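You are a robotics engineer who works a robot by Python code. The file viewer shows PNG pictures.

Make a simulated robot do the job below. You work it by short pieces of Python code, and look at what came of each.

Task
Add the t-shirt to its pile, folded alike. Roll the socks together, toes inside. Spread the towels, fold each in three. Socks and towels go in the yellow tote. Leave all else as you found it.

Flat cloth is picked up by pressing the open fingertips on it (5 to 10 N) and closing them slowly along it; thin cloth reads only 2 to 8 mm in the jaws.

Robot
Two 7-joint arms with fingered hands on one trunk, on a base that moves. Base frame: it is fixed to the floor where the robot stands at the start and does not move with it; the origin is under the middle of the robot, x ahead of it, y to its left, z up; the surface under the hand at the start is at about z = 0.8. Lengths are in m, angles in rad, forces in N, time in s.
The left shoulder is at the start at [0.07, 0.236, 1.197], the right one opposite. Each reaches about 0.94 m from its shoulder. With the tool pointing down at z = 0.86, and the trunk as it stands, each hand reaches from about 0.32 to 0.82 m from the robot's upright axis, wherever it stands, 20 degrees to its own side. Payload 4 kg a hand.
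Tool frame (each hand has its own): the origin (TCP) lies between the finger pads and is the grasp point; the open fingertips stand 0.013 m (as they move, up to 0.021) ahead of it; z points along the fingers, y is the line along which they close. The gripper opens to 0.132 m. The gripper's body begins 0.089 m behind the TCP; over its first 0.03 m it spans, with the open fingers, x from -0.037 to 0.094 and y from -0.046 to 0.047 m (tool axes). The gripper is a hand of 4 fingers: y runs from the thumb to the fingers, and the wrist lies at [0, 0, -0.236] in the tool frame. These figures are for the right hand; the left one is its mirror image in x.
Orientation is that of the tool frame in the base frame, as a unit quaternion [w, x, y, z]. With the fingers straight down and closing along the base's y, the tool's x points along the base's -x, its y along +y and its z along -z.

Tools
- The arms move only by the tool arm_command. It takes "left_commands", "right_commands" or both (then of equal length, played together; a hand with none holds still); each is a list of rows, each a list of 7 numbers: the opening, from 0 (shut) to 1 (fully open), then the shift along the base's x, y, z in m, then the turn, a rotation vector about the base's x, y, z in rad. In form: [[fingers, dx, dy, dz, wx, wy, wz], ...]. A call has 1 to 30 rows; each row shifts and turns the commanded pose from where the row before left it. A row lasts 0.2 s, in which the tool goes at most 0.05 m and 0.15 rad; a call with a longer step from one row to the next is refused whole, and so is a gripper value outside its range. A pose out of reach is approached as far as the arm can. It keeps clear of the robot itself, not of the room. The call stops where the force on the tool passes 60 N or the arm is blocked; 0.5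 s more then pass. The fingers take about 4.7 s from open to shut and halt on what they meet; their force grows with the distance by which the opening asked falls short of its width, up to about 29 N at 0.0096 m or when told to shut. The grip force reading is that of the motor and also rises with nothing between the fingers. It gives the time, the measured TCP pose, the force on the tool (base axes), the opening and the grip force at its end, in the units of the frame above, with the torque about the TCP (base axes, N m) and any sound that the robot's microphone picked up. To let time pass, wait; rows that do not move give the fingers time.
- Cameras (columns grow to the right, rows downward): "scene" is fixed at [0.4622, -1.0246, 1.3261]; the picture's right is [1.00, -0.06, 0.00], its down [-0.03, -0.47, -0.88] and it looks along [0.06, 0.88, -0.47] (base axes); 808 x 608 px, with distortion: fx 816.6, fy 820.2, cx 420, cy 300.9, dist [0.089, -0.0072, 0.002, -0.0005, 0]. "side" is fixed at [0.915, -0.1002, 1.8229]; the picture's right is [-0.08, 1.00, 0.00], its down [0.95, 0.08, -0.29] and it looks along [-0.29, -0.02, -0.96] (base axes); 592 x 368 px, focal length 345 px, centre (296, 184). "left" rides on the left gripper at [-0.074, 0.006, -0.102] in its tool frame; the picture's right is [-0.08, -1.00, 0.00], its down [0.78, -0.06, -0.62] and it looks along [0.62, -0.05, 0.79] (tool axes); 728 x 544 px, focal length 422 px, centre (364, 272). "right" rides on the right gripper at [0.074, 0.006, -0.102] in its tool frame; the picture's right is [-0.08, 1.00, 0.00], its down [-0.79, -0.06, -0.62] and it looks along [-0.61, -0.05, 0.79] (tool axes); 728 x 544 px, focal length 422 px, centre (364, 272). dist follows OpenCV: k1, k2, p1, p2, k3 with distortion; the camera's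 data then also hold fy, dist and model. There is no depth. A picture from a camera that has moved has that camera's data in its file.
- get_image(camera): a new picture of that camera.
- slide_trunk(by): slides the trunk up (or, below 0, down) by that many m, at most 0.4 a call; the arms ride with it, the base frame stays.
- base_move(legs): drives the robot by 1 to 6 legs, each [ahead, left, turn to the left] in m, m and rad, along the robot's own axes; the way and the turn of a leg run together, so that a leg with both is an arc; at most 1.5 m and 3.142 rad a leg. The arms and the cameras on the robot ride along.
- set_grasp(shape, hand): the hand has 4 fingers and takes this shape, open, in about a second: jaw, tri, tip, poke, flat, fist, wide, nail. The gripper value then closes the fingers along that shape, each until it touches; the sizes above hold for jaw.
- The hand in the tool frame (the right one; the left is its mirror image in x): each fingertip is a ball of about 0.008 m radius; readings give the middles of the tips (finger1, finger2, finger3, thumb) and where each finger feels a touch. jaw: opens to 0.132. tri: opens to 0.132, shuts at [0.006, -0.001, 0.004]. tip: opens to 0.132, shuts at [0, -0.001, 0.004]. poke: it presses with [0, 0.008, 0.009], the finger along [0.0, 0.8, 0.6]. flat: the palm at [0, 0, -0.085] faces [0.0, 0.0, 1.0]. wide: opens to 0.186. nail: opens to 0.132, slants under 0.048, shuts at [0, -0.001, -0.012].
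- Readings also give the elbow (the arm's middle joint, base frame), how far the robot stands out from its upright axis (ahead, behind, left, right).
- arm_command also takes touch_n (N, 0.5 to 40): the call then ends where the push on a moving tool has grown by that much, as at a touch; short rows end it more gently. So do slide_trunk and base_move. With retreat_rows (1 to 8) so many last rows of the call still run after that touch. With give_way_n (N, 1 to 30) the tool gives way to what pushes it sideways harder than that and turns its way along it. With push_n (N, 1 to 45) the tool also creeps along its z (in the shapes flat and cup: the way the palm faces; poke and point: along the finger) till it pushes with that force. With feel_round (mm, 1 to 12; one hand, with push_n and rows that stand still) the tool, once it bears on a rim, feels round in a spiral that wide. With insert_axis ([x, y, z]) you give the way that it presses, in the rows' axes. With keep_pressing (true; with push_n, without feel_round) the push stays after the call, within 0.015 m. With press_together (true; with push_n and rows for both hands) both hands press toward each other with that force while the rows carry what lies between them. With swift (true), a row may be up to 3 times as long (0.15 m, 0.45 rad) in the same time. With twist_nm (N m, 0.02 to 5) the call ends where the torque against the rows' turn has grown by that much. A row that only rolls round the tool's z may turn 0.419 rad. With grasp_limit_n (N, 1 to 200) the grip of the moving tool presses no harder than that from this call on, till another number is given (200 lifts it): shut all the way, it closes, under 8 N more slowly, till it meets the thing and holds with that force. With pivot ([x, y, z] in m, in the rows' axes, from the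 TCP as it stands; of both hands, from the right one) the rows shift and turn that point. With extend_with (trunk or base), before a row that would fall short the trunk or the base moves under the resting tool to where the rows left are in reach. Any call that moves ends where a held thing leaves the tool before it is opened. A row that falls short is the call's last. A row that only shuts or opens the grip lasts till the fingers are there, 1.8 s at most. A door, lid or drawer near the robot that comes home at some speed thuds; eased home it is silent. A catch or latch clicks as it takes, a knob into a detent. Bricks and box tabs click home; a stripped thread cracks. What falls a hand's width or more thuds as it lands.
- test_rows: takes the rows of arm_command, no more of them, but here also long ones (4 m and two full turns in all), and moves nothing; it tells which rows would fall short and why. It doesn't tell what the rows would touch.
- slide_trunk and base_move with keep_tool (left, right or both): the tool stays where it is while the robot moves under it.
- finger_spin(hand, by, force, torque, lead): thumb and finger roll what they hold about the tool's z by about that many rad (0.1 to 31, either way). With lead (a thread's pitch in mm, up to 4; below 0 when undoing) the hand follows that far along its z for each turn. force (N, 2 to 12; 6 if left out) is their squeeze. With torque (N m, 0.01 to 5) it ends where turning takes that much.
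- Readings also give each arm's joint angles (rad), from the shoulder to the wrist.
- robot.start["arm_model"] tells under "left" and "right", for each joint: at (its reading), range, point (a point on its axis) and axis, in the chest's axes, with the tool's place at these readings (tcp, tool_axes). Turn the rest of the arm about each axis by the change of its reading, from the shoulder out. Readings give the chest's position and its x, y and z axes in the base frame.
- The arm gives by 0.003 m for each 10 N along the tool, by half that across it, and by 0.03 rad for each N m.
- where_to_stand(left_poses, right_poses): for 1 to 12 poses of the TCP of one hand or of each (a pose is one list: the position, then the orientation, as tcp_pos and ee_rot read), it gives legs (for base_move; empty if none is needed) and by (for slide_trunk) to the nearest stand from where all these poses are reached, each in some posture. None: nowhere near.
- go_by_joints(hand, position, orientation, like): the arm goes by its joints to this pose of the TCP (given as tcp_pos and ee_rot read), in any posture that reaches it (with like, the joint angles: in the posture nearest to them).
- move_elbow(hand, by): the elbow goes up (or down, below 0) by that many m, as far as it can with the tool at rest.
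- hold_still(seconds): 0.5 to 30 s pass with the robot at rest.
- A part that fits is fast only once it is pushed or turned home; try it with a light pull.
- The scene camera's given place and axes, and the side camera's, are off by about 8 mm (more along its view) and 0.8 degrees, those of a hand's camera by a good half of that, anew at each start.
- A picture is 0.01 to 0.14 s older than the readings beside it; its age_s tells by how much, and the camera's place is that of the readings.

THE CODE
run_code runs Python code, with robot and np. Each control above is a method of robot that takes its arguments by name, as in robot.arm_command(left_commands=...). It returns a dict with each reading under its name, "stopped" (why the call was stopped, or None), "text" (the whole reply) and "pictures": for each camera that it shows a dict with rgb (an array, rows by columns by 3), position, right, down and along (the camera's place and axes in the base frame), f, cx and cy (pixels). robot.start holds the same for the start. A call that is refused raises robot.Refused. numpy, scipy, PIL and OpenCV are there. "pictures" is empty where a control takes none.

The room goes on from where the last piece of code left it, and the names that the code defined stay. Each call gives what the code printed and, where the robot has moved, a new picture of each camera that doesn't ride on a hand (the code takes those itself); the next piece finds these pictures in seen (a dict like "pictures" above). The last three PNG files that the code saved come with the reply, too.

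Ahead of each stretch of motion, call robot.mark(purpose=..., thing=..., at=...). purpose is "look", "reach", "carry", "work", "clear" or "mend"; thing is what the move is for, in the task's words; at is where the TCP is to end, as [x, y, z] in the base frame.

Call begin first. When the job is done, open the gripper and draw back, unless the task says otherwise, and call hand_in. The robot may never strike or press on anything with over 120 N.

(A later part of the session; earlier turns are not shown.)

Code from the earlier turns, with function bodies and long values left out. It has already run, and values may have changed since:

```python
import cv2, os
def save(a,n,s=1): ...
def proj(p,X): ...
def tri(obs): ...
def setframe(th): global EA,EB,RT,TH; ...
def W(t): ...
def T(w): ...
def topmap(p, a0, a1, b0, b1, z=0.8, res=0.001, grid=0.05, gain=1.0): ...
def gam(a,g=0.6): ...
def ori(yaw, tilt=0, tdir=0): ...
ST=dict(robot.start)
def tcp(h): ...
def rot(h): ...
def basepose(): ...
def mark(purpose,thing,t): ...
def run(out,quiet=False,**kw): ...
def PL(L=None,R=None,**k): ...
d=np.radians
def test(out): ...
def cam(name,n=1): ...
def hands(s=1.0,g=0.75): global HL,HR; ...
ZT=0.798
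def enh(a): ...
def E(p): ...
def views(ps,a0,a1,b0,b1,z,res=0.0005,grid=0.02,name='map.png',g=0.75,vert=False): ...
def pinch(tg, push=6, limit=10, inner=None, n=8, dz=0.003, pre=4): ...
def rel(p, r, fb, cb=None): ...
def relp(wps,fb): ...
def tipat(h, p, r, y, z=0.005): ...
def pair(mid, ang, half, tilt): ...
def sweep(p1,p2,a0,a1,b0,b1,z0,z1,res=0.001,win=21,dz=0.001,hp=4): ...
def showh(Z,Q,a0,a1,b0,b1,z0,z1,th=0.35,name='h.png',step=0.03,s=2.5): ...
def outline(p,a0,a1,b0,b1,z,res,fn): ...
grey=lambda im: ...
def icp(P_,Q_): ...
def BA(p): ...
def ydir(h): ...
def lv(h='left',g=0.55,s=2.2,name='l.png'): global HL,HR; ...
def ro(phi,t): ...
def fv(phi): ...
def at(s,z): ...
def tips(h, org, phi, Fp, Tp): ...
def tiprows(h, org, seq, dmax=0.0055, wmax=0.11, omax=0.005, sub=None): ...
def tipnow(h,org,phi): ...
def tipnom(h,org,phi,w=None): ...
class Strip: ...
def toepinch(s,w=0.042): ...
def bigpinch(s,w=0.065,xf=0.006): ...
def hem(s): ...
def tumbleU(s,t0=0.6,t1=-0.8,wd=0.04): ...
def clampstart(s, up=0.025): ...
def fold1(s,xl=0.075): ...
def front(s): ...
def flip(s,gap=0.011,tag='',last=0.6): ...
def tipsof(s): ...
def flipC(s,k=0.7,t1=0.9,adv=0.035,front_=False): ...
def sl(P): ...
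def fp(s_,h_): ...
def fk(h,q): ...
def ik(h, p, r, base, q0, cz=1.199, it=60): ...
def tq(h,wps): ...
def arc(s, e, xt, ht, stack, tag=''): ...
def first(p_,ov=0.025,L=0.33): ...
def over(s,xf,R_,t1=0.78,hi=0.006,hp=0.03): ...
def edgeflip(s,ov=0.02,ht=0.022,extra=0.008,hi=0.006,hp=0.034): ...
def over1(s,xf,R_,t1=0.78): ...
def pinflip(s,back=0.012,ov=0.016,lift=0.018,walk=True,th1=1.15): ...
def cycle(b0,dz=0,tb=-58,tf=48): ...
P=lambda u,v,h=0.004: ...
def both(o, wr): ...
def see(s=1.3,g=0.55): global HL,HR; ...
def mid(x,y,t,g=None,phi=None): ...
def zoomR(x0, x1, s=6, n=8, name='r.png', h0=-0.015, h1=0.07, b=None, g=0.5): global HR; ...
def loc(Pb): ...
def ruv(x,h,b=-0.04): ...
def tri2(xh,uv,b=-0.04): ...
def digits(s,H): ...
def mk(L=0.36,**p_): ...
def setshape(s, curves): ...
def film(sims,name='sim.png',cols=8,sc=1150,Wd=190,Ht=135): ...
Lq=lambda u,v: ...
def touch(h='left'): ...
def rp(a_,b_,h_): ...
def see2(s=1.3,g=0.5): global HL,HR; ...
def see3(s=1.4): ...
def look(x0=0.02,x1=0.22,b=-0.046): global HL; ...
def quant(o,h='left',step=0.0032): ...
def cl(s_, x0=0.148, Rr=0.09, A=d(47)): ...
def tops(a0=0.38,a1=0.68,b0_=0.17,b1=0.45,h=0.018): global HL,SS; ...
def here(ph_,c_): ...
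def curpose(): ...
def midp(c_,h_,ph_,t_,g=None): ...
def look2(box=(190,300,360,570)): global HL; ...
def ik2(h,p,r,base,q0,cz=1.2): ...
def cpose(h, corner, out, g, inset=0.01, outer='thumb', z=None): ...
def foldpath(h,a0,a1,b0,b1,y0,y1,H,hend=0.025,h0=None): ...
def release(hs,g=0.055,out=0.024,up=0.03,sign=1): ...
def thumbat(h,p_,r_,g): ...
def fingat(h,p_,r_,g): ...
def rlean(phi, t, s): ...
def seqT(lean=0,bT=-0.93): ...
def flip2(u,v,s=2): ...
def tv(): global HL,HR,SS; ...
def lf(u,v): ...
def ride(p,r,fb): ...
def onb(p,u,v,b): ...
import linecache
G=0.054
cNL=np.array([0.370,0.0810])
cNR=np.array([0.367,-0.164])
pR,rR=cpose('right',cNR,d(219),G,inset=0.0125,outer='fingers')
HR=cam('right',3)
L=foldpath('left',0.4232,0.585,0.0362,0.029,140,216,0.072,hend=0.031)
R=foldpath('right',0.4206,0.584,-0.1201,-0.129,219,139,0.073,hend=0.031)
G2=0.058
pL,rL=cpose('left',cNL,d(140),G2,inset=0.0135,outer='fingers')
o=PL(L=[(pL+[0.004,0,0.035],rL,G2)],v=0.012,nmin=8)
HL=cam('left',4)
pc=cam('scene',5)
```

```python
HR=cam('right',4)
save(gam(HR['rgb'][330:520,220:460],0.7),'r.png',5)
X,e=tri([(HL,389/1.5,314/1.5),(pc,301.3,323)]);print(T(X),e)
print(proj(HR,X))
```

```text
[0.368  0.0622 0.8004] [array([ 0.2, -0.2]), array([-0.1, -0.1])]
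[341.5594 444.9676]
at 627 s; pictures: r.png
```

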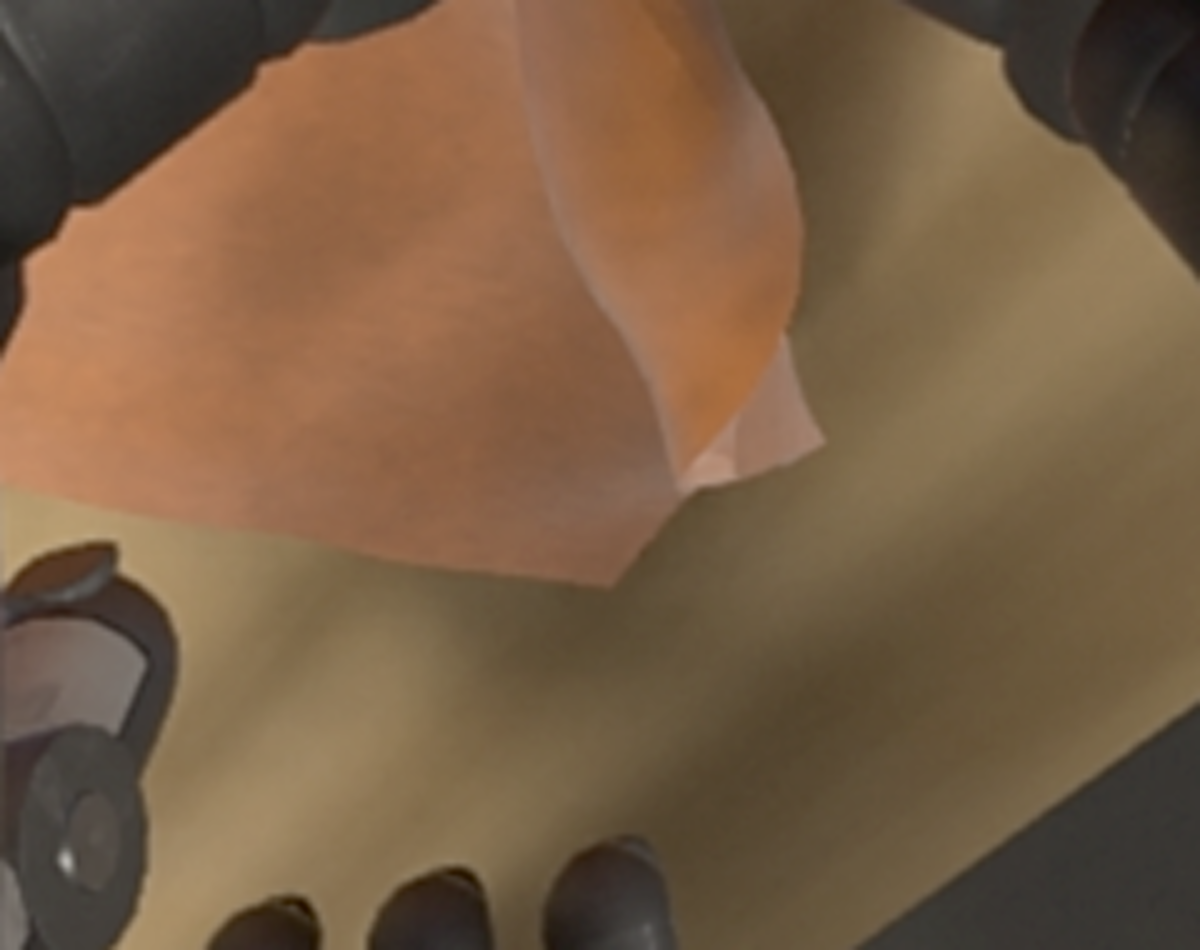

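```python
cNL=np.array([0.369,0.063])
pL,rL=cpose('left',cNL,d(145),G2,inset=0.0145,outer='fingers')
mark('mend','orange towel',pL)
r=pinch({'left':(pL[0],pL[1],0.8165,rL)},push=5.5,limit=11,inner={'left':-1},n=10,pre=4)
HR=cam('right',3);HL=cam('left',3)
save(gam(np.hstack([HL['rgb'][40:460,180:560],HR['rgb'][120:540,180:560]]),0.7),'hands.png',1.8)
pc=cam('scene',5);save(gam(pc['rgb'][280:500,170:480],0.8),'sc.png',4)
```

```text
l p [0.4108 0.0329 0.8181] y [-0.82  0.58  0.01] z [-0.01  0.   -1.  ] open 0.0580 grip 0.0 F [0.1 0.9 5.1] q [ 1.84  0.26 -2.17  2.3  -1.01 -0.13 -0.26] elb [0.49 0.25 1.29]
r p [ 0.4491 -0.1207  0.8479] y [-0.84 -0.54 -0.  ] z [-0.  0. -1.] open 0.0083 grip 11.5 F [ 0.3 -0.3 -0.5] q [ 1.93  0.3  -2.15  2.24 -1.    0.   -0.3 ] elb [ 0.48 -0.36  1.32]
t 629.1 base [ 0.0837 -0.0408 -0.003 ] chest z 1.2114 04:30
l p [0.4303 0.0196 0.8161] y [-0.82  0.58  0.01] z [-0.01  0.01 -1.  ] open 0.0135 grip 11.4 F [-1.1  0.7  5.5] q [ 1.83  0.24 -2.15  2.22 -1.01 -0.08 -0.3 ] elb [0.49 0.25 1.29]
r p [ 0.4489 -0.1206  0.848 ] y [-0.84 -0.54 -0.  ] z [-0.  0. -1.] open 0.0083 grip 10.7 F [ 0.4 -0.2 -0.6] q [ 1.93  0.3  -2.15  2.24 -1.    0.   -0.3 ] elb [ 0.48 -0.36  1.32]
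t 631.6 base [ 0.0837 -0.0408 -0.003 ] chest z 1.2113 04:30
[[-0.0231, 0.0107, 0.0037], [0.0007, 0.0137, 0.0032], [0.023, 0.0123, 0.0042], [0.0002, -0.0085, 0.0002]]
at 632 s; pictures: scene, side, hands.png, sc.png
```

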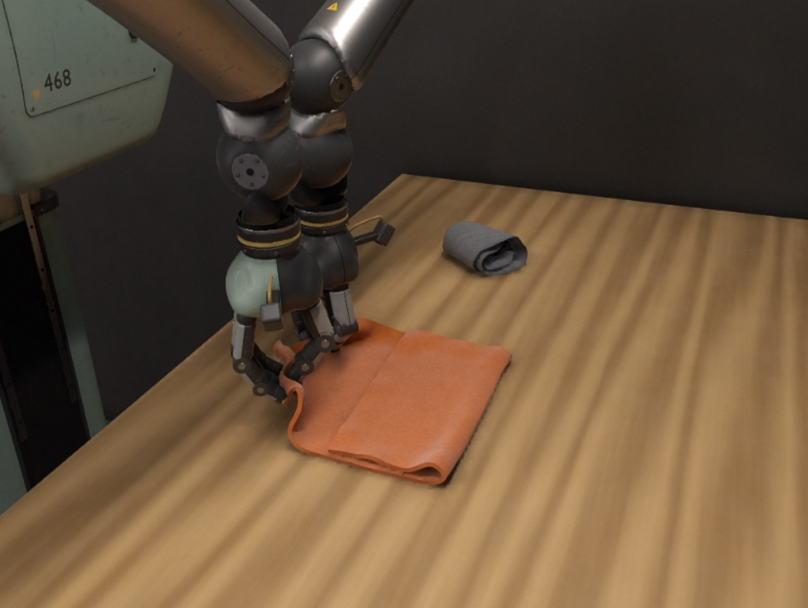

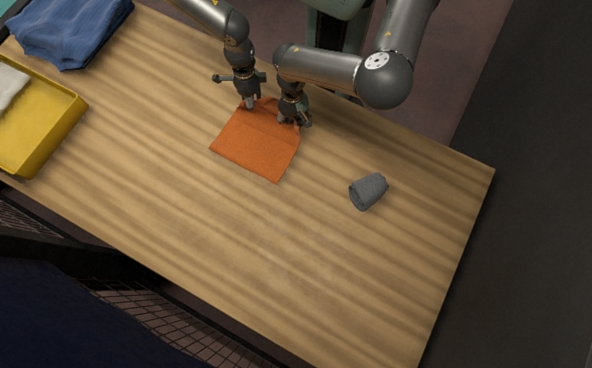

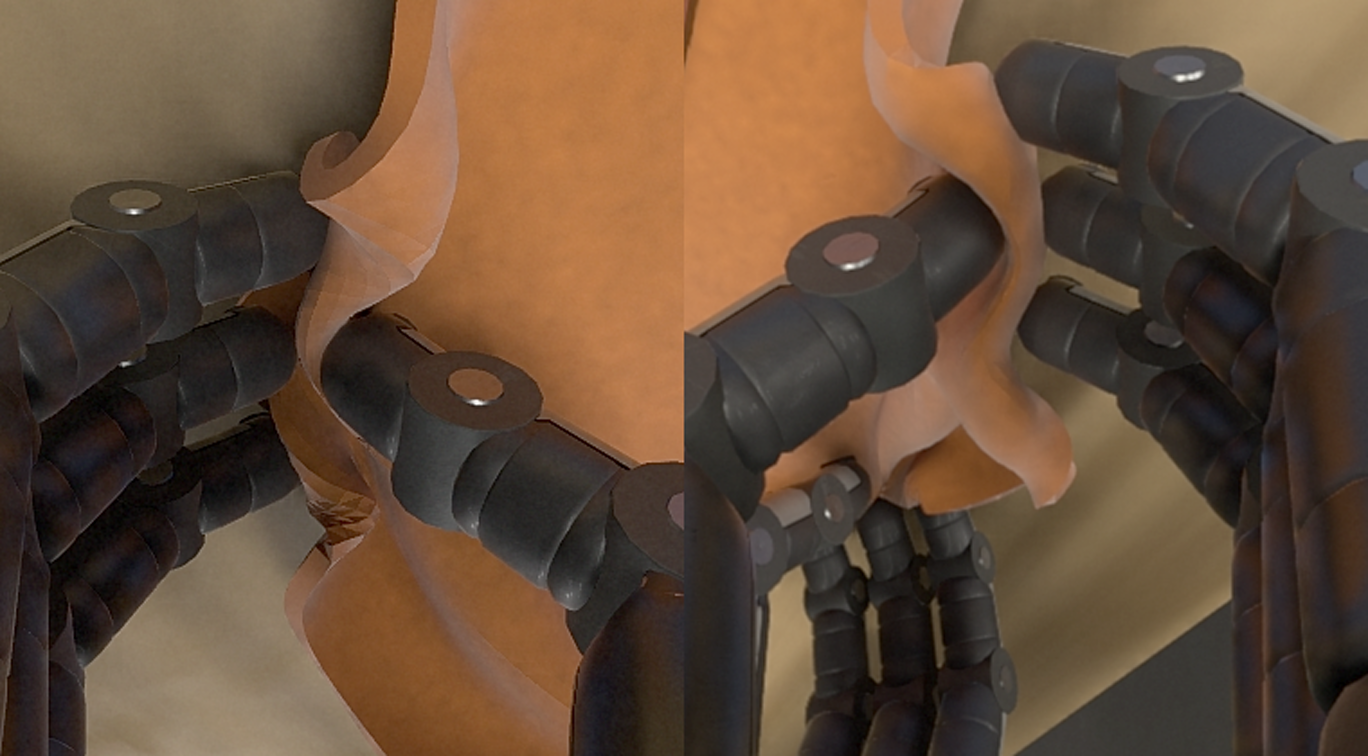

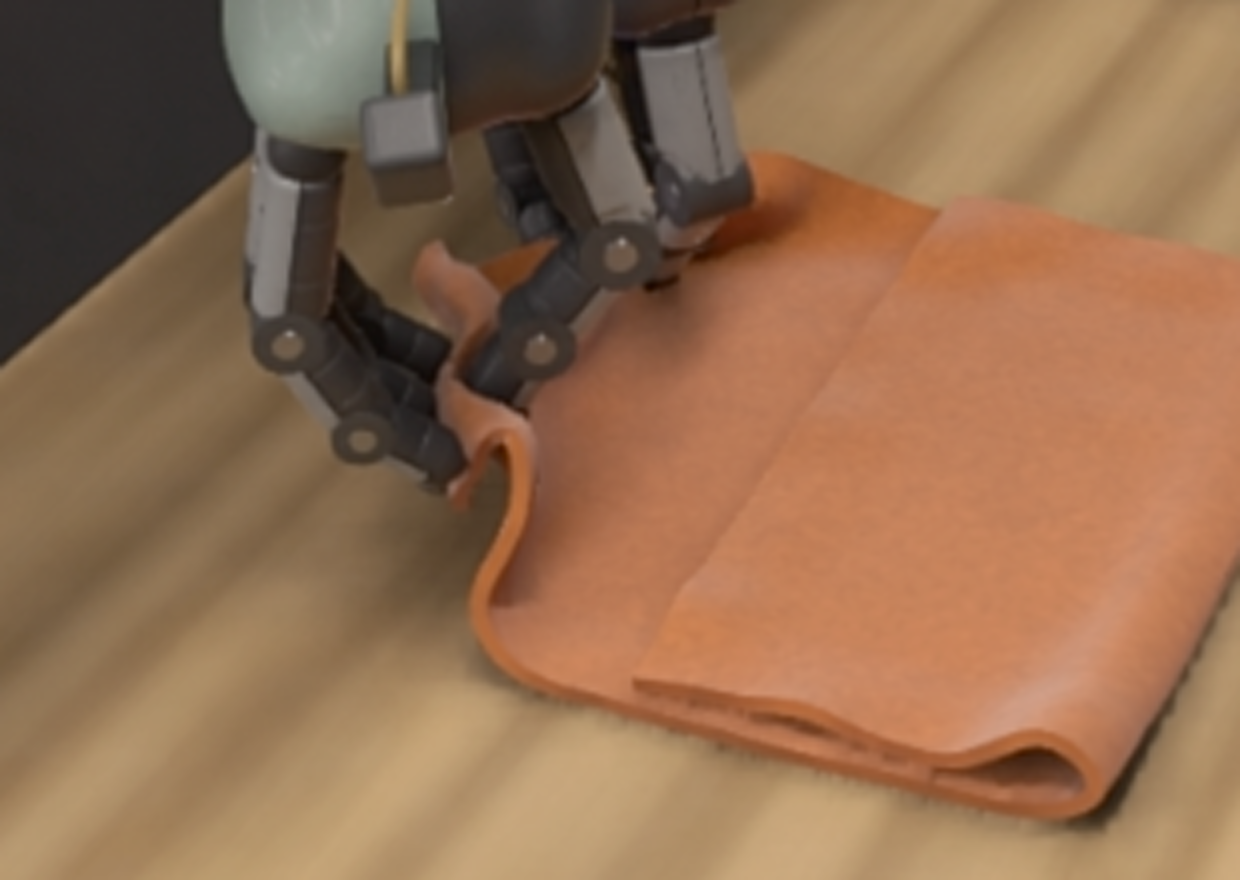

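```python
L=foldpath('left',0.4303,0.579,0.0196,0.025,145,216,0.069,hend=0.031)
R=foldpath('right',0.4206,0.580,-0.1201,-0.128,219,139,0.072,hend=0.031)
R[0]=(tcp('right')+[0.003,0,0.001],ori(d(211)))
o=PL(L=L,R=R,v=0.013,w=0.11)
mark('work','orange towel',R[-1][0])
if test(o):
    r=run(o)
    pc=cam('scene',5);save(gam(pc['rgb'][280:540,230:600],0.8),'sc.png',3)
    hands(1.0,0.8)
```

```text
18 rows: every row is in reach
l p [0.5795 0.023  0.836 ] y [-0.81 -0.59 -0.  ] z [ 0.01 -0.   -1.  ] open 0.0039 grip 11.1 F [-0.4 -3.8  0.9] q [ 1.79  0.3  -2.06  1.78 -1.12  0.11  0.51] elb [0.49 0.27 1.27]
r p [ 0.5807 -0.1269  0.8318] y [-0.75  0.66  0.  ] z [ 0.  0. -1.] open 0.0078 grip 11.0 F [ 0.1  3.9 -0.2] q [ 1.8   0.33 -2.09  1.79 -1.09  0.11  0.57] elb [ 0.49 -0.37  1.27]
t 636.1 base [ 0.0837 -0.0408 -0.003 ] chest z 1.212 04:30
at 636 s; pictures: scene, side, sc.png, hands.png
```

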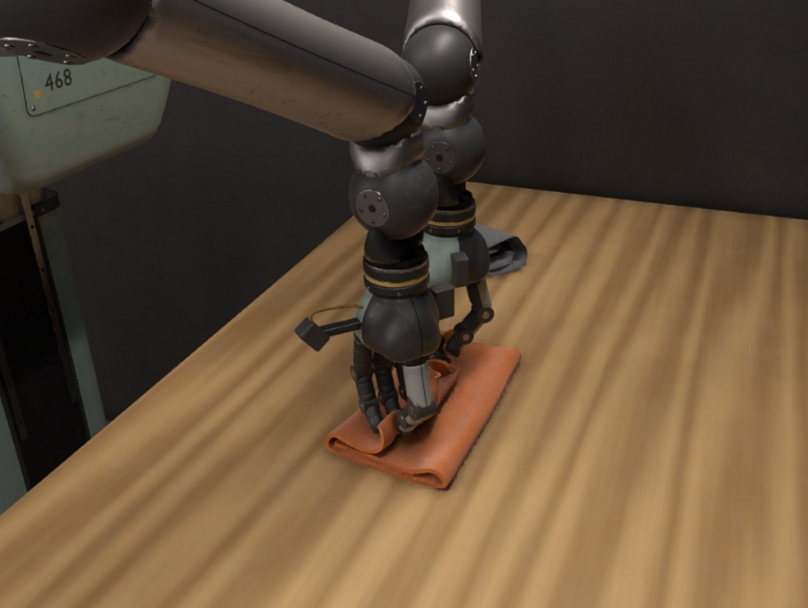

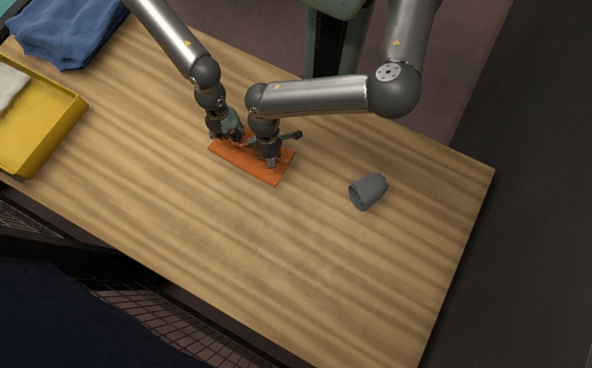

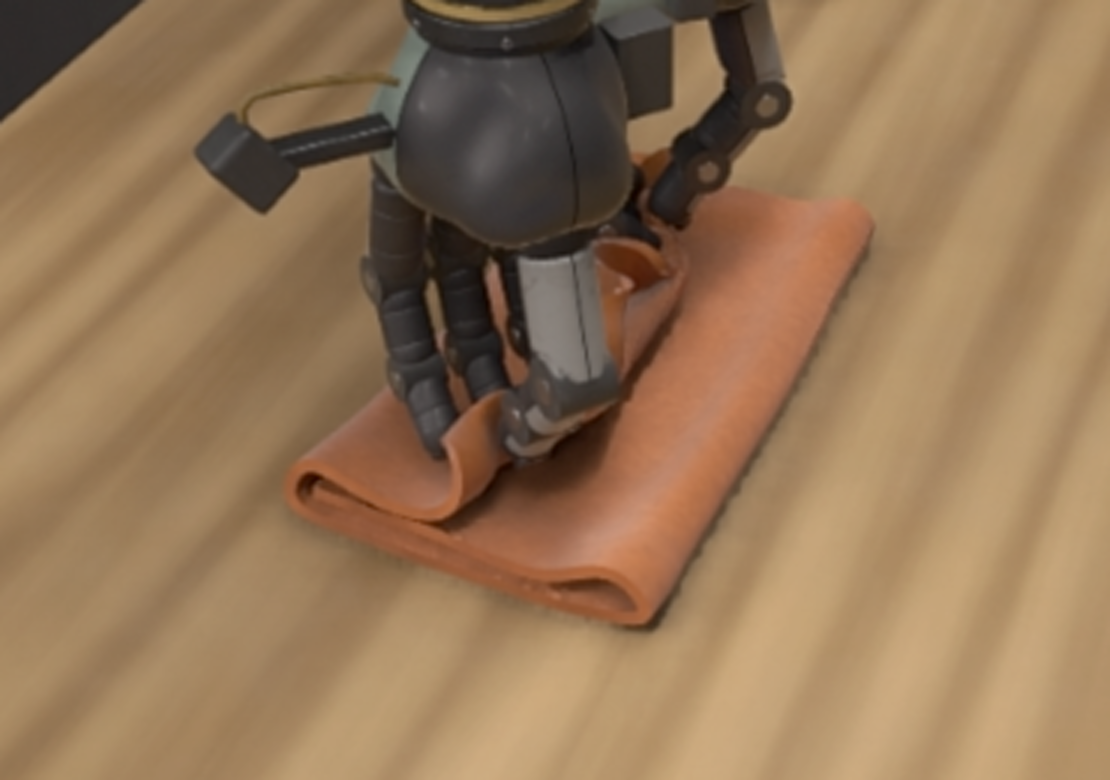

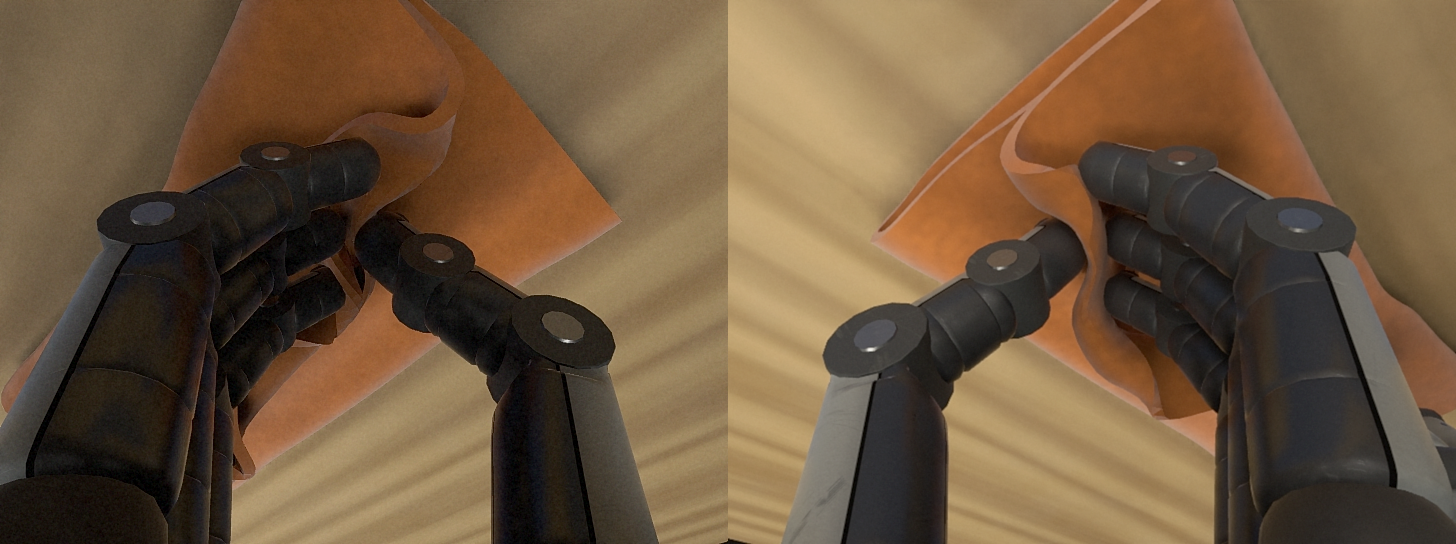

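```python
o=release(['left','right'],g=0.055,out=0.026,up=0.038,sign=-1)
mark('clear','orange towel',tcp('right')+[0.02,-0.016,0.038])
run(o)
pc=cam('scene',5);save(gam(pc['rgb'][280:540,260:600],0.8),'sc.png',3.4)
hands(1.0,0.8)
```

```text
l p [0.6009 0.0399 0.8739] y [-0.81 -0.59 -0.01] z [ 0.01  0.   -1.  ] open 0.0390 grip 0.1 F [ 0.3 -0.1 -0.1] q [ 1.87  0.34 -2.06  1.76 -1.14  0.2   0.46] elb [0.48 0.28 1.3 ]
r p [ 0.5995 -0.1453  0.8706] y [-0.75  0.66  0.  ] z [ 0.  0. -1.] open 0.0455 grip 0.1 F [ 0.7 -0.  -0.6] q [ 1.88  0.37 -2.09  1.78 -1.12  0.2   0.52] elb [ 0.48 -0.38  1.3 ]
t 637.9 base [ 0.0837 -0.0408 -0.003 ] chest z 1.2112 04:31
at 638 s; pictures: scene, side, sc.png, hands.png
```

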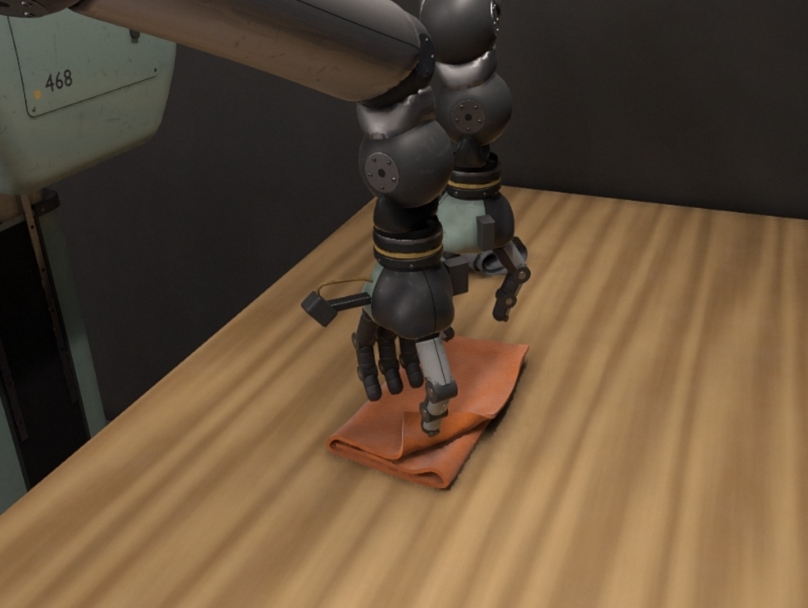

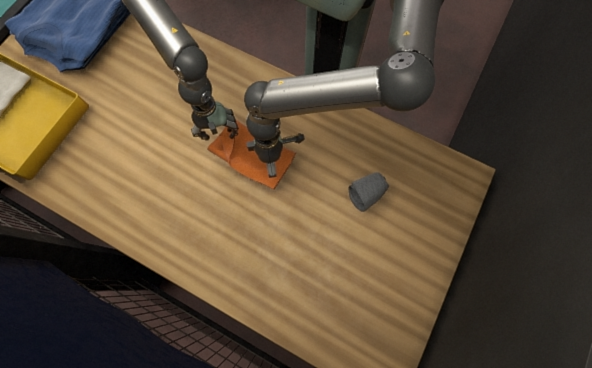

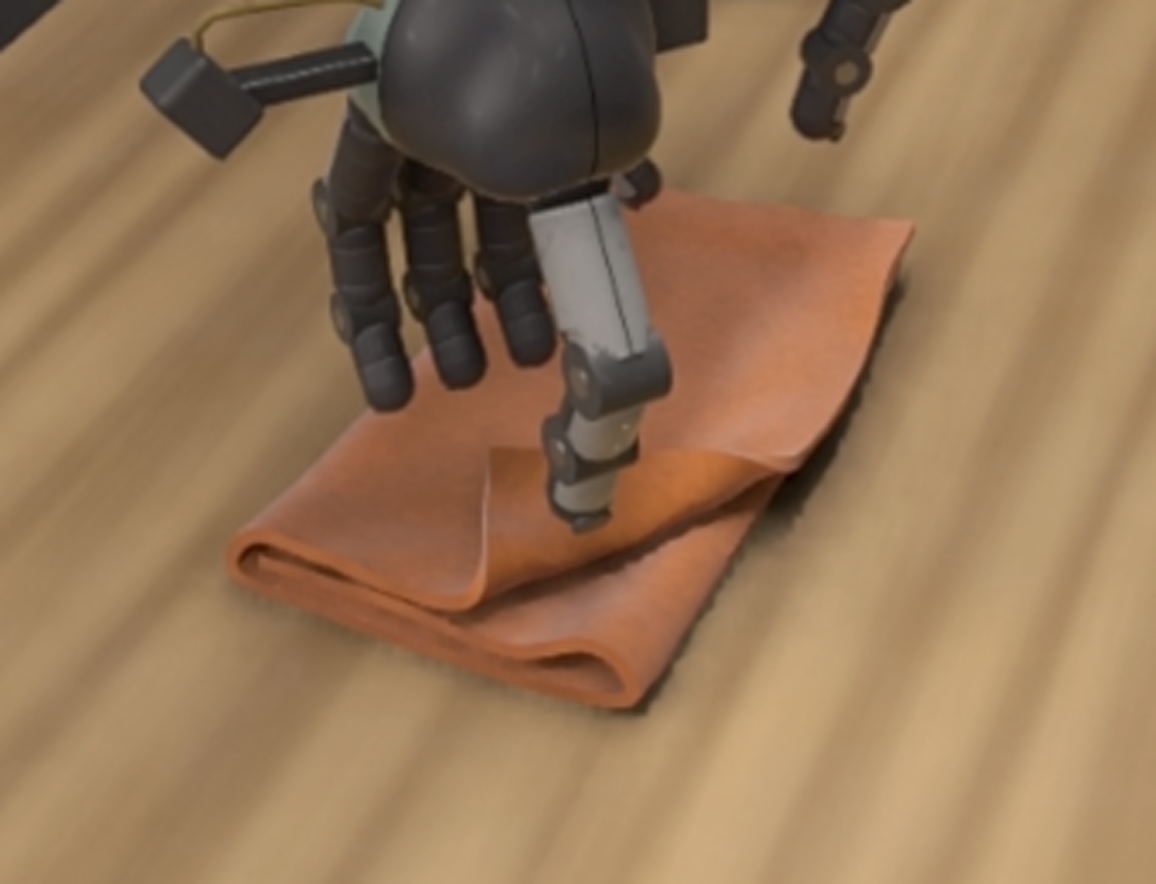

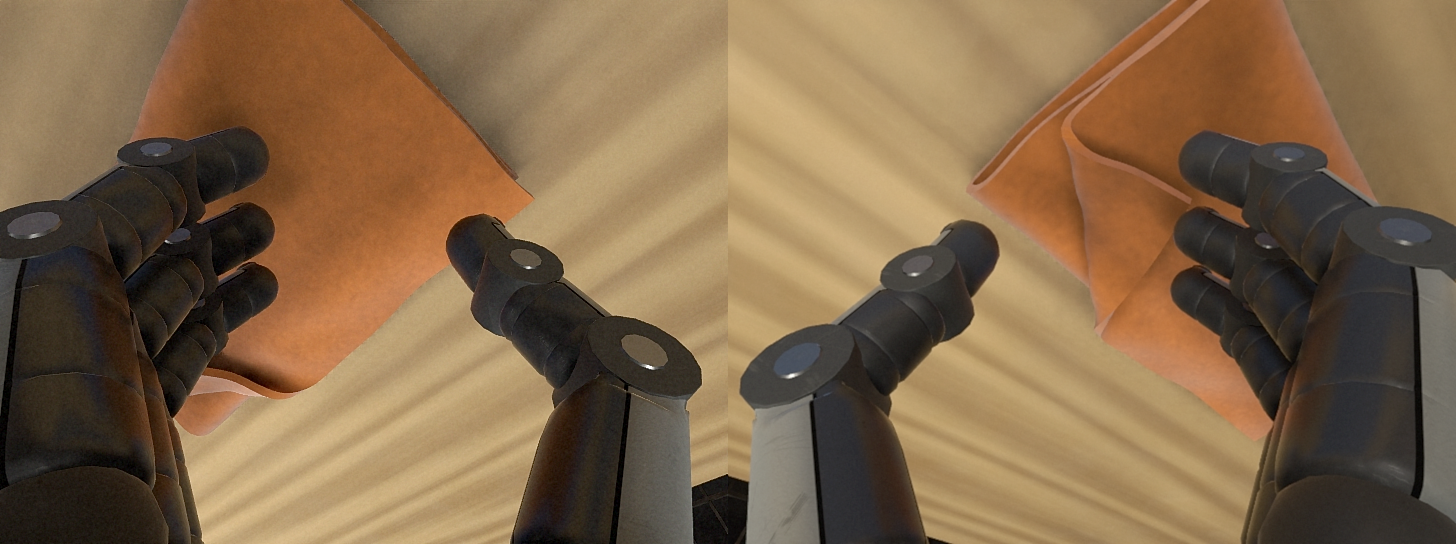

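```python
X,e=tri([(HR,464,200),(pc,404.1,412.1)]);print(T(X),e)
X,e=tri([(HR,338,122),(pc,260+465/3.4,280+603/3.4)]);print(T(X),e)
X,e=tri([(HR,371,333),(pc,260+790/3.4,280+466/3.4)]);print(T(X),e)
X,e=tri([(HL,534,198),(pc,260+914/3.4,280+222/3.4)]);print('left corner',T(X),e)
SS=cam('side',5);views([pc,SS],0.46,0.70,-0.22,0.12,ZT+0.012,res=0.0005,grid=0.02,g=0.9,name='m2.png')
```

```text
[ 0.5775 -0.1101  0.8283] [array([-0.1,  3.3]), array([-1. ,  0.8])]
[ 0.592  -0.1645  0.8169] [array([-0.1,  0.6]), array([-0.2,  0.1])]
[ 0.6619 -0.0766  0.8203] [array([0.4, 2.1]), array([-0.6,  0.9])]
left corner [0.6628 0.076  0.8198] [array([1.7, 0.6]), array([-0.5,  0.3])]
at 638 s; pictures: m2.png
```

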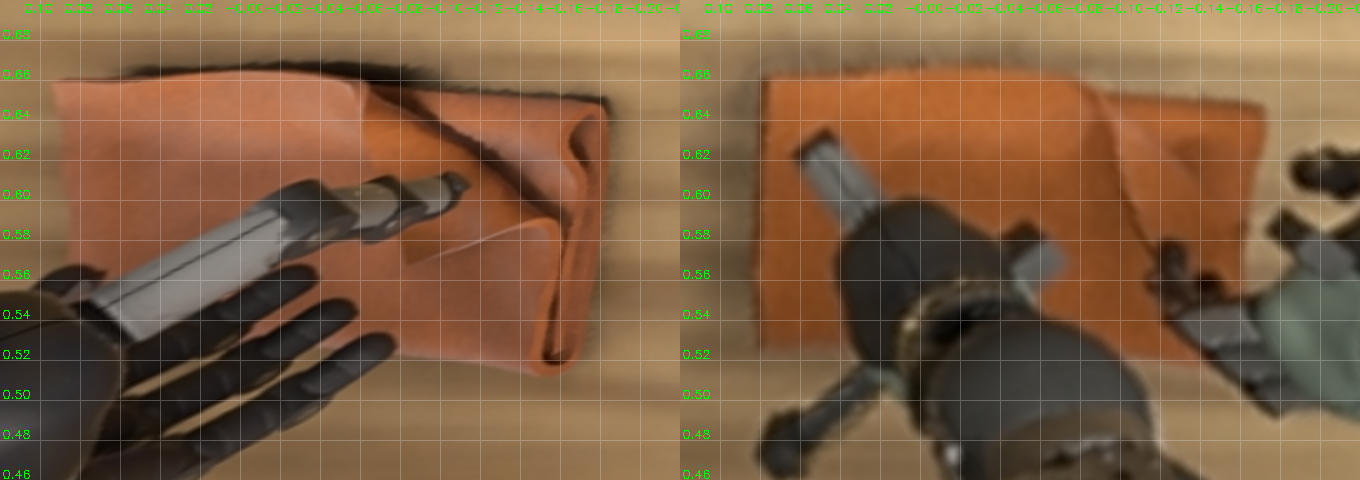

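```python
import re
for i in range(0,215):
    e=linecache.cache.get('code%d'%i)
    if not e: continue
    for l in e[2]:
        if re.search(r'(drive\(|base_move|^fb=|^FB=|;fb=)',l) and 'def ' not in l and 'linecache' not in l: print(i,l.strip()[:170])
print([l for l in robot.start['text'].split('\n') if 'stands' in l])
```

```text
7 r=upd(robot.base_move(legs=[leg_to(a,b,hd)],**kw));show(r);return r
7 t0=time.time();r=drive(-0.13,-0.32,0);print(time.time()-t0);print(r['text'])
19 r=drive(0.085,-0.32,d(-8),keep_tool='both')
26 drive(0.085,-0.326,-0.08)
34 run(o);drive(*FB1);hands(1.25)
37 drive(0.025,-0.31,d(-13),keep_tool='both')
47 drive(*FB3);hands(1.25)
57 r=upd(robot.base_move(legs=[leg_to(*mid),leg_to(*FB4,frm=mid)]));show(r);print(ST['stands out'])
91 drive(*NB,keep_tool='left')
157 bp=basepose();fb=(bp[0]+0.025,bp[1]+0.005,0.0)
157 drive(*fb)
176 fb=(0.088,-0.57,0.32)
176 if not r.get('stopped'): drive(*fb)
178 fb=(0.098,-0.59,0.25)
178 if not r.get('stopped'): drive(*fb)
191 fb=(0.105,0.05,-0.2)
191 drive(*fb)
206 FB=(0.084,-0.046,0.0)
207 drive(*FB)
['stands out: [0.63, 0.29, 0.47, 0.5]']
at 638 s; pictures: none, as the robot has not moved
```

```python
for n in ('FB1','FB2','FB3','FB4','NB'): print(n,globals().get(n))
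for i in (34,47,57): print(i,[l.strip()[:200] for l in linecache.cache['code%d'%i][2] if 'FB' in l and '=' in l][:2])
qL0=ST['left_joint angles'];qR0=ST['right_joint angles']
def seg_d(A,B,C,D,n=12):
    P=A+(B-A)*np.linspace(0,1,n)[:,None];Q=C+(D-C)*np.linspace(0,1,n)[:,None]
    return np.min(np.linalg.norm(P[:,None]-Q[None],axis=2))
for fb in [(0.10,-0.55,-0.2),(0.10,-0.55,-0.3),(0.10,-0.52,-0.4),(0.10,-0.59,-0.2),(0.12,-0.55,-0.3)]:
  for (tl,sl,tr,sr) in [(-20,12,-10,10),(-20,18,-10,12),(-15,22,-10,15)]:
    out=[]
    for b_,z_ in ((-0.80,0.97),(-0.70,0.83)):
        pl_=np.array([0.905,b_,z_]);pr_=np.array([0.765,b_,z_]);rl_=rlean(-90,tl,sl);rr_=rlean(-90,tr,sr)
        ql,el,ebl,ml=ik2('left',pl_,rl_,fb,[1.8,0.2,-2.1,1.0,-1.1,0.3,-1.4],1.2);qr,er,ebr,mr=ik2('right',pr_,rr_,fb,[1.8,0.2,-2.1,1.0,-1.1,0.3,0.8],1.2)
        wl=pl_-0.236*(RT.T@rl_.as_matrix()[:,2]);wr=pr_-0.236*(RT.T@rr_.as_matrix()[:,2])
        out.append('eL %.3f q4 %.2f eR %.3f q4 %.2f d %.3f'%(el,ql[3],er,qr[3],seg_d(ebl,wl,wr,pr_)))
    print(fb,(tl,sl,tr,sr),' || '.join(out))
```

```text
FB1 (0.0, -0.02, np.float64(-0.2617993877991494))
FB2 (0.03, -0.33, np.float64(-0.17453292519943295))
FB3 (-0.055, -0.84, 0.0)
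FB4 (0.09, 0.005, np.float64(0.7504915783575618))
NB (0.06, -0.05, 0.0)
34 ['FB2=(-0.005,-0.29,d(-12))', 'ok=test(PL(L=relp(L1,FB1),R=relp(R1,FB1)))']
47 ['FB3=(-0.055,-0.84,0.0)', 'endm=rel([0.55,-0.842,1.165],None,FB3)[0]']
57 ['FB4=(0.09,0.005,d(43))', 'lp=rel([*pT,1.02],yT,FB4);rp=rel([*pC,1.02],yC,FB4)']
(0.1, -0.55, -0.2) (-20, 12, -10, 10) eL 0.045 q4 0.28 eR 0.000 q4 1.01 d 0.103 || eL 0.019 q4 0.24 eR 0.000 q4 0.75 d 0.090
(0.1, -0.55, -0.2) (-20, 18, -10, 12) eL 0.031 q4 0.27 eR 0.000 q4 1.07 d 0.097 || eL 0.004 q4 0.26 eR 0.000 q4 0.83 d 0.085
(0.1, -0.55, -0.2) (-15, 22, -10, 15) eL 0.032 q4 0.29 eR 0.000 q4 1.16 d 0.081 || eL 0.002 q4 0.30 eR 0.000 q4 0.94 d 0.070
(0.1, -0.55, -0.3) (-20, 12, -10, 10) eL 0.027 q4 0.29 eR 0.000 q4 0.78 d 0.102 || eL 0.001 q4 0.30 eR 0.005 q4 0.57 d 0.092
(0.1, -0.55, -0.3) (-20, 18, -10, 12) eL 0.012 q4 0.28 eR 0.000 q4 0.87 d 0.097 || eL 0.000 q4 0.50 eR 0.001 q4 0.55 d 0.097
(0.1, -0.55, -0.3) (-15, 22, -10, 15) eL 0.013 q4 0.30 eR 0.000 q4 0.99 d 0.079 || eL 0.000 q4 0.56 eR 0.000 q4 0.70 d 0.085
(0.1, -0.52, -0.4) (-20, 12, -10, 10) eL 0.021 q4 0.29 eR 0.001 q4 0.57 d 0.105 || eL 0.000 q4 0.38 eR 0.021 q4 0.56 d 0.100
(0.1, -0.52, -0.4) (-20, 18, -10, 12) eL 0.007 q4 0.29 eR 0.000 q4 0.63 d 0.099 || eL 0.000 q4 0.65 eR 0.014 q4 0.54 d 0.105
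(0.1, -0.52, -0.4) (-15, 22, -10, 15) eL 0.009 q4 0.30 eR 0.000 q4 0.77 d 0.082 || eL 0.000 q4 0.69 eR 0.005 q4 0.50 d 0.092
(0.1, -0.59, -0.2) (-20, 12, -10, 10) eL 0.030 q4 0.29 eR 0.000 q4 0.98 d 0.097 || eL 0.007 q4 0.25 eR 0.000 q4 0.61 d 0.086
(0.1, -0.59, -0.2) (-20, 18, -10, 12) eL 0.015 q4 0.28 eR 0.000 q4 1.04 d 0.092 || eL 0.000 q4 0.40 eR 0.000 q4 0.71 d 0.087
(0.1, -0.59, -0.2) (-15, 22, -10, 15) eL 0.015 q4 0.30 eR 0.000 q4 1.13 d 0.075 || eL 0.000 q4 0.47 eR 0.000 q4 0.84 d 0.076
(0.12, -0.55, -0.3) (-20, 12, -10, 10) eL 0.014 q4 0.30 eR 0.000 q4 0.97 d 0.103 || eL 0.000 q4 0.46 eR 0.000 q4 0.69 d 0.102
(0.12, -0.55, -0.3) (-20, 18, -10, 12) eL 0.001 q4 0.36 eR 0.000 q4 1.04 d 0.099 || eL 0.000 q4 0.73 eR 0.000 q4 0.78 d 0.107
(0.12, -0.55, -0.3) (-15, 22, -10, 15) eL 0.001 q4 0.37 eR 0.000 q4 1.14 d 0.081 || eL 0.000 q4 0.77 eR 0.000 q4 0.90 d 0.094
at 638 s; pictures: none, as the robot has not moved
```

```python
pc=cam('scene',5);SS=cam('side',5)
im=gam(pc['rgb'],0.55).copy();im2=gam(SS['rgb'],0.6).copy()
bp=basepose()
for da in (0.08,0.10,0.12,0.14):
  for db in (-0.08,0.08):
    for p_,im_ in ((pc,im),(SS,im2)):
        uv=proj(p_,np.array([W([bp[0]+da,bp[1]+db,z_]) for z_ in (0.75,0.8,0.95)]))
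        cv2.polylines(im_,[np.int32(np.round(uv))],False,(255,0,0) if db<0 else (0,255,255),1)
save(im[100:560,0:300],'s.png',2.5);save(im2[0:130,260:420],'d.png',6)
```

```text
at 638 s; pictures: s.png, d.png
```

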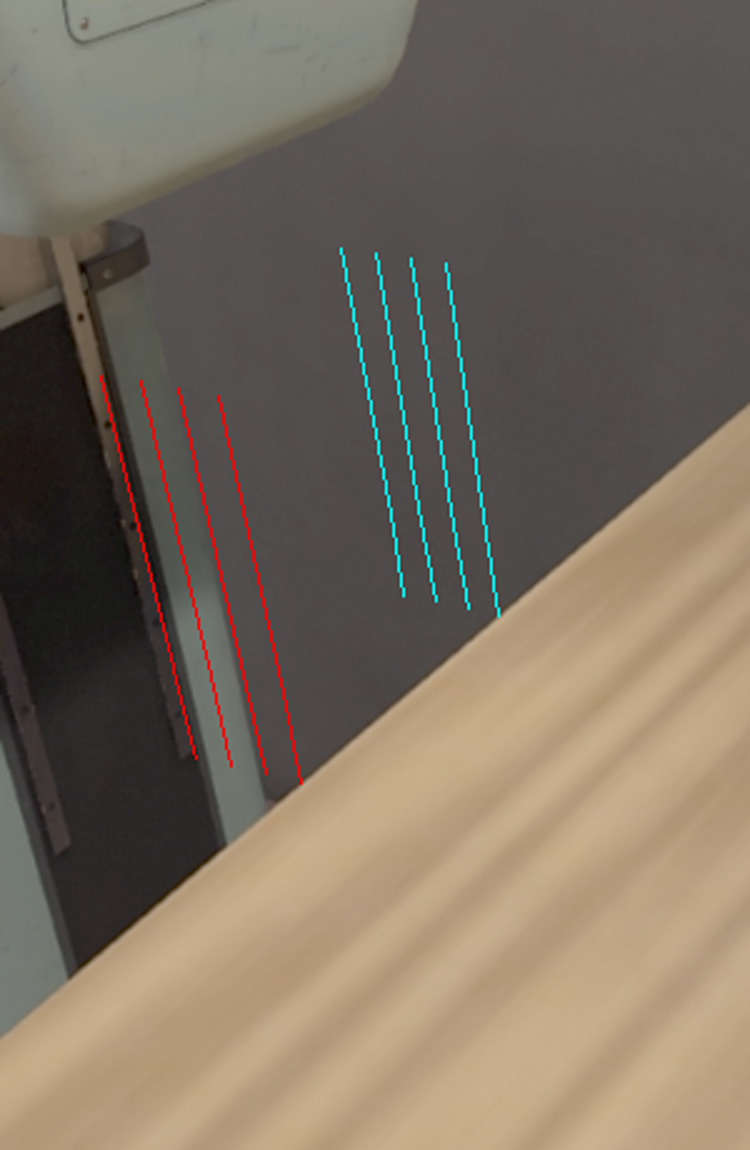

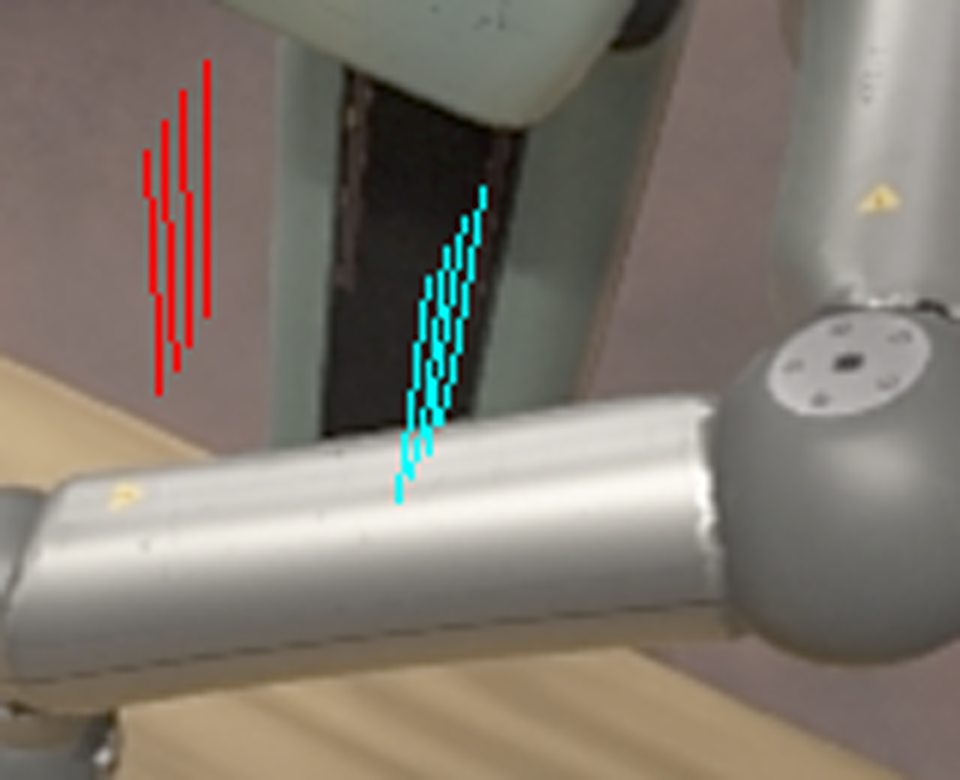

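```python
def tq2(wl,wr):
    kw={}
    for h,wps in (('left',wl),('right',wr)):
        rows=[];p=tcp(h);r=rot(h)
        for P_,R_ in [w[:2] for w in wps]:
            rows.append([0.1]+[float(v) for v in W(np.array(P_)-p)]+[float(v) for v in (R_*r.inv()).as_rotvec()]);p=np.array(P_);r=R_
        kw[h+'_commands']=rows
    t=robot.test_rows(**kw)['text'];return ' | '.join(l for l in t.split('\n') if 'fingertips at' not in l)
for fb in [(0.135,-0.55,-0.3),(0.135,-0.57,-0.25),(0.135,-0.53,-0.35)]:
  for (tl,sl,tr,sr) in [(-20,10,-5,5),(-20,14,0,5),(-15,12,-5,8),(-25,10,-10,8)]:
    out=[];wl=[((0.57,0.035,0.96),ro(0,d(-20)))];wr=[((0.57,-0.105,0.96),ro(0,d(-20)))]
    wl.append(((0.68,-0.0,1.0),ro(d(-35),d(-20))));wr.append(((0.60,-0.115,1.0),ro(d(-35),d(-12))))
    for b_,z_,dt in ((-0.67,1.02,0),(-0.785,0.95,-8),(-0.70,0.83,0)):
        pl_=np.array([0.90,b_,z_]);pr_=np.array([0.762,b_,z_]);rl_=rlean(-90,tl+dt,sl);rr_=rlean(-90,tr+dt,sr)
        ql,el,ebl,ml=ik2('left',pl_,rl_,fb,[1.8,0.2,-2.1,1.0,-1.1,0.3,-1.4],1.21);qr,er,ebr,mr=ik2('right',pr_,rr_,fb,[1.8,0.2,-2.1,1.0,-1.1,0.3,0.8],1.21)
        wl_=pl_-0.236*(RT.T@rl_.as_matrix()[:,2]);wr_=pr_-0.236*(RT.T@rr_.as_matrix()[:,2])
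        out.append('%.3f %.2f|%.3f %.2f|d %.3f'%(el,ql[3],er,qr[3],seg_d(ebl,wl_,wr_,pr_)))
        wl.append(rel(pl_,rl_,fb));wr.append(rel(pr_,rr_,fb))
    print(fb,(tl,sl,tr,sr),'  ||  '.join(out));print('     ',tq2(wl,wr)[:330])
```

```text
(0.135, -0.55, -0.3) (-20, 10, -5, 5) 0.000 0.80|0.001 0.82|d 0.118  ||  0.000 0.48|0.000 0.91|d 0.116  ||  0.000 0.57|0.000 0.72|d 0.116
      every row is in reach
(0.135, -0.55, -0.3) (-20, 14, 0, 5) 0.000 0.94|0.000 0.87|d 0.129  ||  0.000 0.63|0.000 0.95|d 0.130  ||  0.000 0.74|0.000 0.79|d 0.129
      every row is in reach
(0.135, -0.55, -0.3) (-15, 12, -5, 8) 0.000 0.78|0.000 0.92|d 0.106  ||  0.000 0.44|0.000 1.02|d 0.102  ||  0.000 0.53|0.000 0.85|d 0.105
      left hand would fall short: row 4 (row 4: the arm would meet the other arm; short by 0.015 m and 0.017 rad; another posture of the arm reaches the last pose; with extend_with the robot looks for a place from which the rows are in reach)
(0.135, -0.55, -0.3) (-25, 10, -10, 8) 0.000 0.89|0.001 0.85|d 0.128  ||  0.000 0.59|0.000 0.97|d 0.125  ||  0.000 0.68|0.000 0.77|d 0.126
      every row is in reach
(0.135, -0.57, -0.25) (-20, 10, -5, 5) 0.000 0.76|0.000 0.87|d 0.115  ||  0.000 0.46|0.000 0.99|d 0.114  ||  0.000 0.53|0.000 0.80|d 0.113
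      every row is in reach
(0.135, -0.57, -0.25) (-20, 14, 0, 5) 0.000 0.91|0.000 0.93|d 0.127  ||  0.000 0.60|0.000 1.03|d 0.128  ||  0.000 0.71|0.000 0.87|d 0.127
      every row is in reach
(0.135, -0.57, -0.25) (-15, 12, -5, 8) 0.000 0.74|0.000 0.97|d 0.101  ||  0.000 0.44|0.000 1.09|d 0.099  ||  0.000 0.49|0.000 0.92|d 0.100
      left hand would fall short: row 4 (row 4: the arm would meet the other arm; short by 0.036 m and 0.035 rad; another posture of the arm reaches the last pose; with extend_with the robot looks for a place from which the rows are in reach)
(0.135, -0.57, -0.25) (-25, 10, -10, 8) 0.000 0.85|0.000 0.90|d 0.124  ||  0.000 0.55|0.000 1.04|d 0.121  ||  0.000 0.63|0.000 0.84|d 0.122
      every row is in reach
(0.135, -0.53, -0.35) (-20, 10, -5, 5) 0.000 0.84|0.003 0.83|d 0.121  ||  0.000 0.49|0.000 0.81|d 0.118  ||  0.000 0.61|0.000 0.63|d 0.119
      right hand would fall short: row 3 (row 3: the arm would meet the robot's body; short by 0.006 m and 0.017 rad; another posture of the arm reaches the last pose; with extend_with the robot looks for a place from which the rows are in reach)
(0.135, -0.53, -0.35) (-20, 14, 0, 5) 0.000 0.97|0.000 0.81|d 0.130  ||  0.000 0.65|0.000 0.85|d 0.131  ||  0.000 0.77|0.000 0.69|d 0.130
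      every row is in reach
(0.135, -0.53, -0.35) (-15, 12, -5, 8) 0.000 0.81|0.000 0.86|d 0.109  ||  0.000 0.45|0.000 0.93|d 0.104  ||  0.000 0.57|0.000 0.77|d 0.108
      left hand would fall short: row 4 (row 4: the arm would meet the other arm; short by 0.013 m and 0.017 rad; another posture of the arm reaches the last pose; with extend_with the robot looks for a place from which the rows are in reach)
(0.135, -0.53, -0.35) (-25, 10, -10, 8) 0.000 0.93|0.004 0.79|d 0.131  ||  0.000 0.61|0.000 0.89|d 0.128  ||  0.000 0.72|0.000 0.68|d 0.129
      right hand would fall short: row 3 (row 3: the arm would meet the robot's body; short by 0.009 m and 0.035 rad; another posture of the arm reaches the last pose; with extend_with the robot looks for a place from which the rows are in reach)
at 638 s; pictures: scene, side
```

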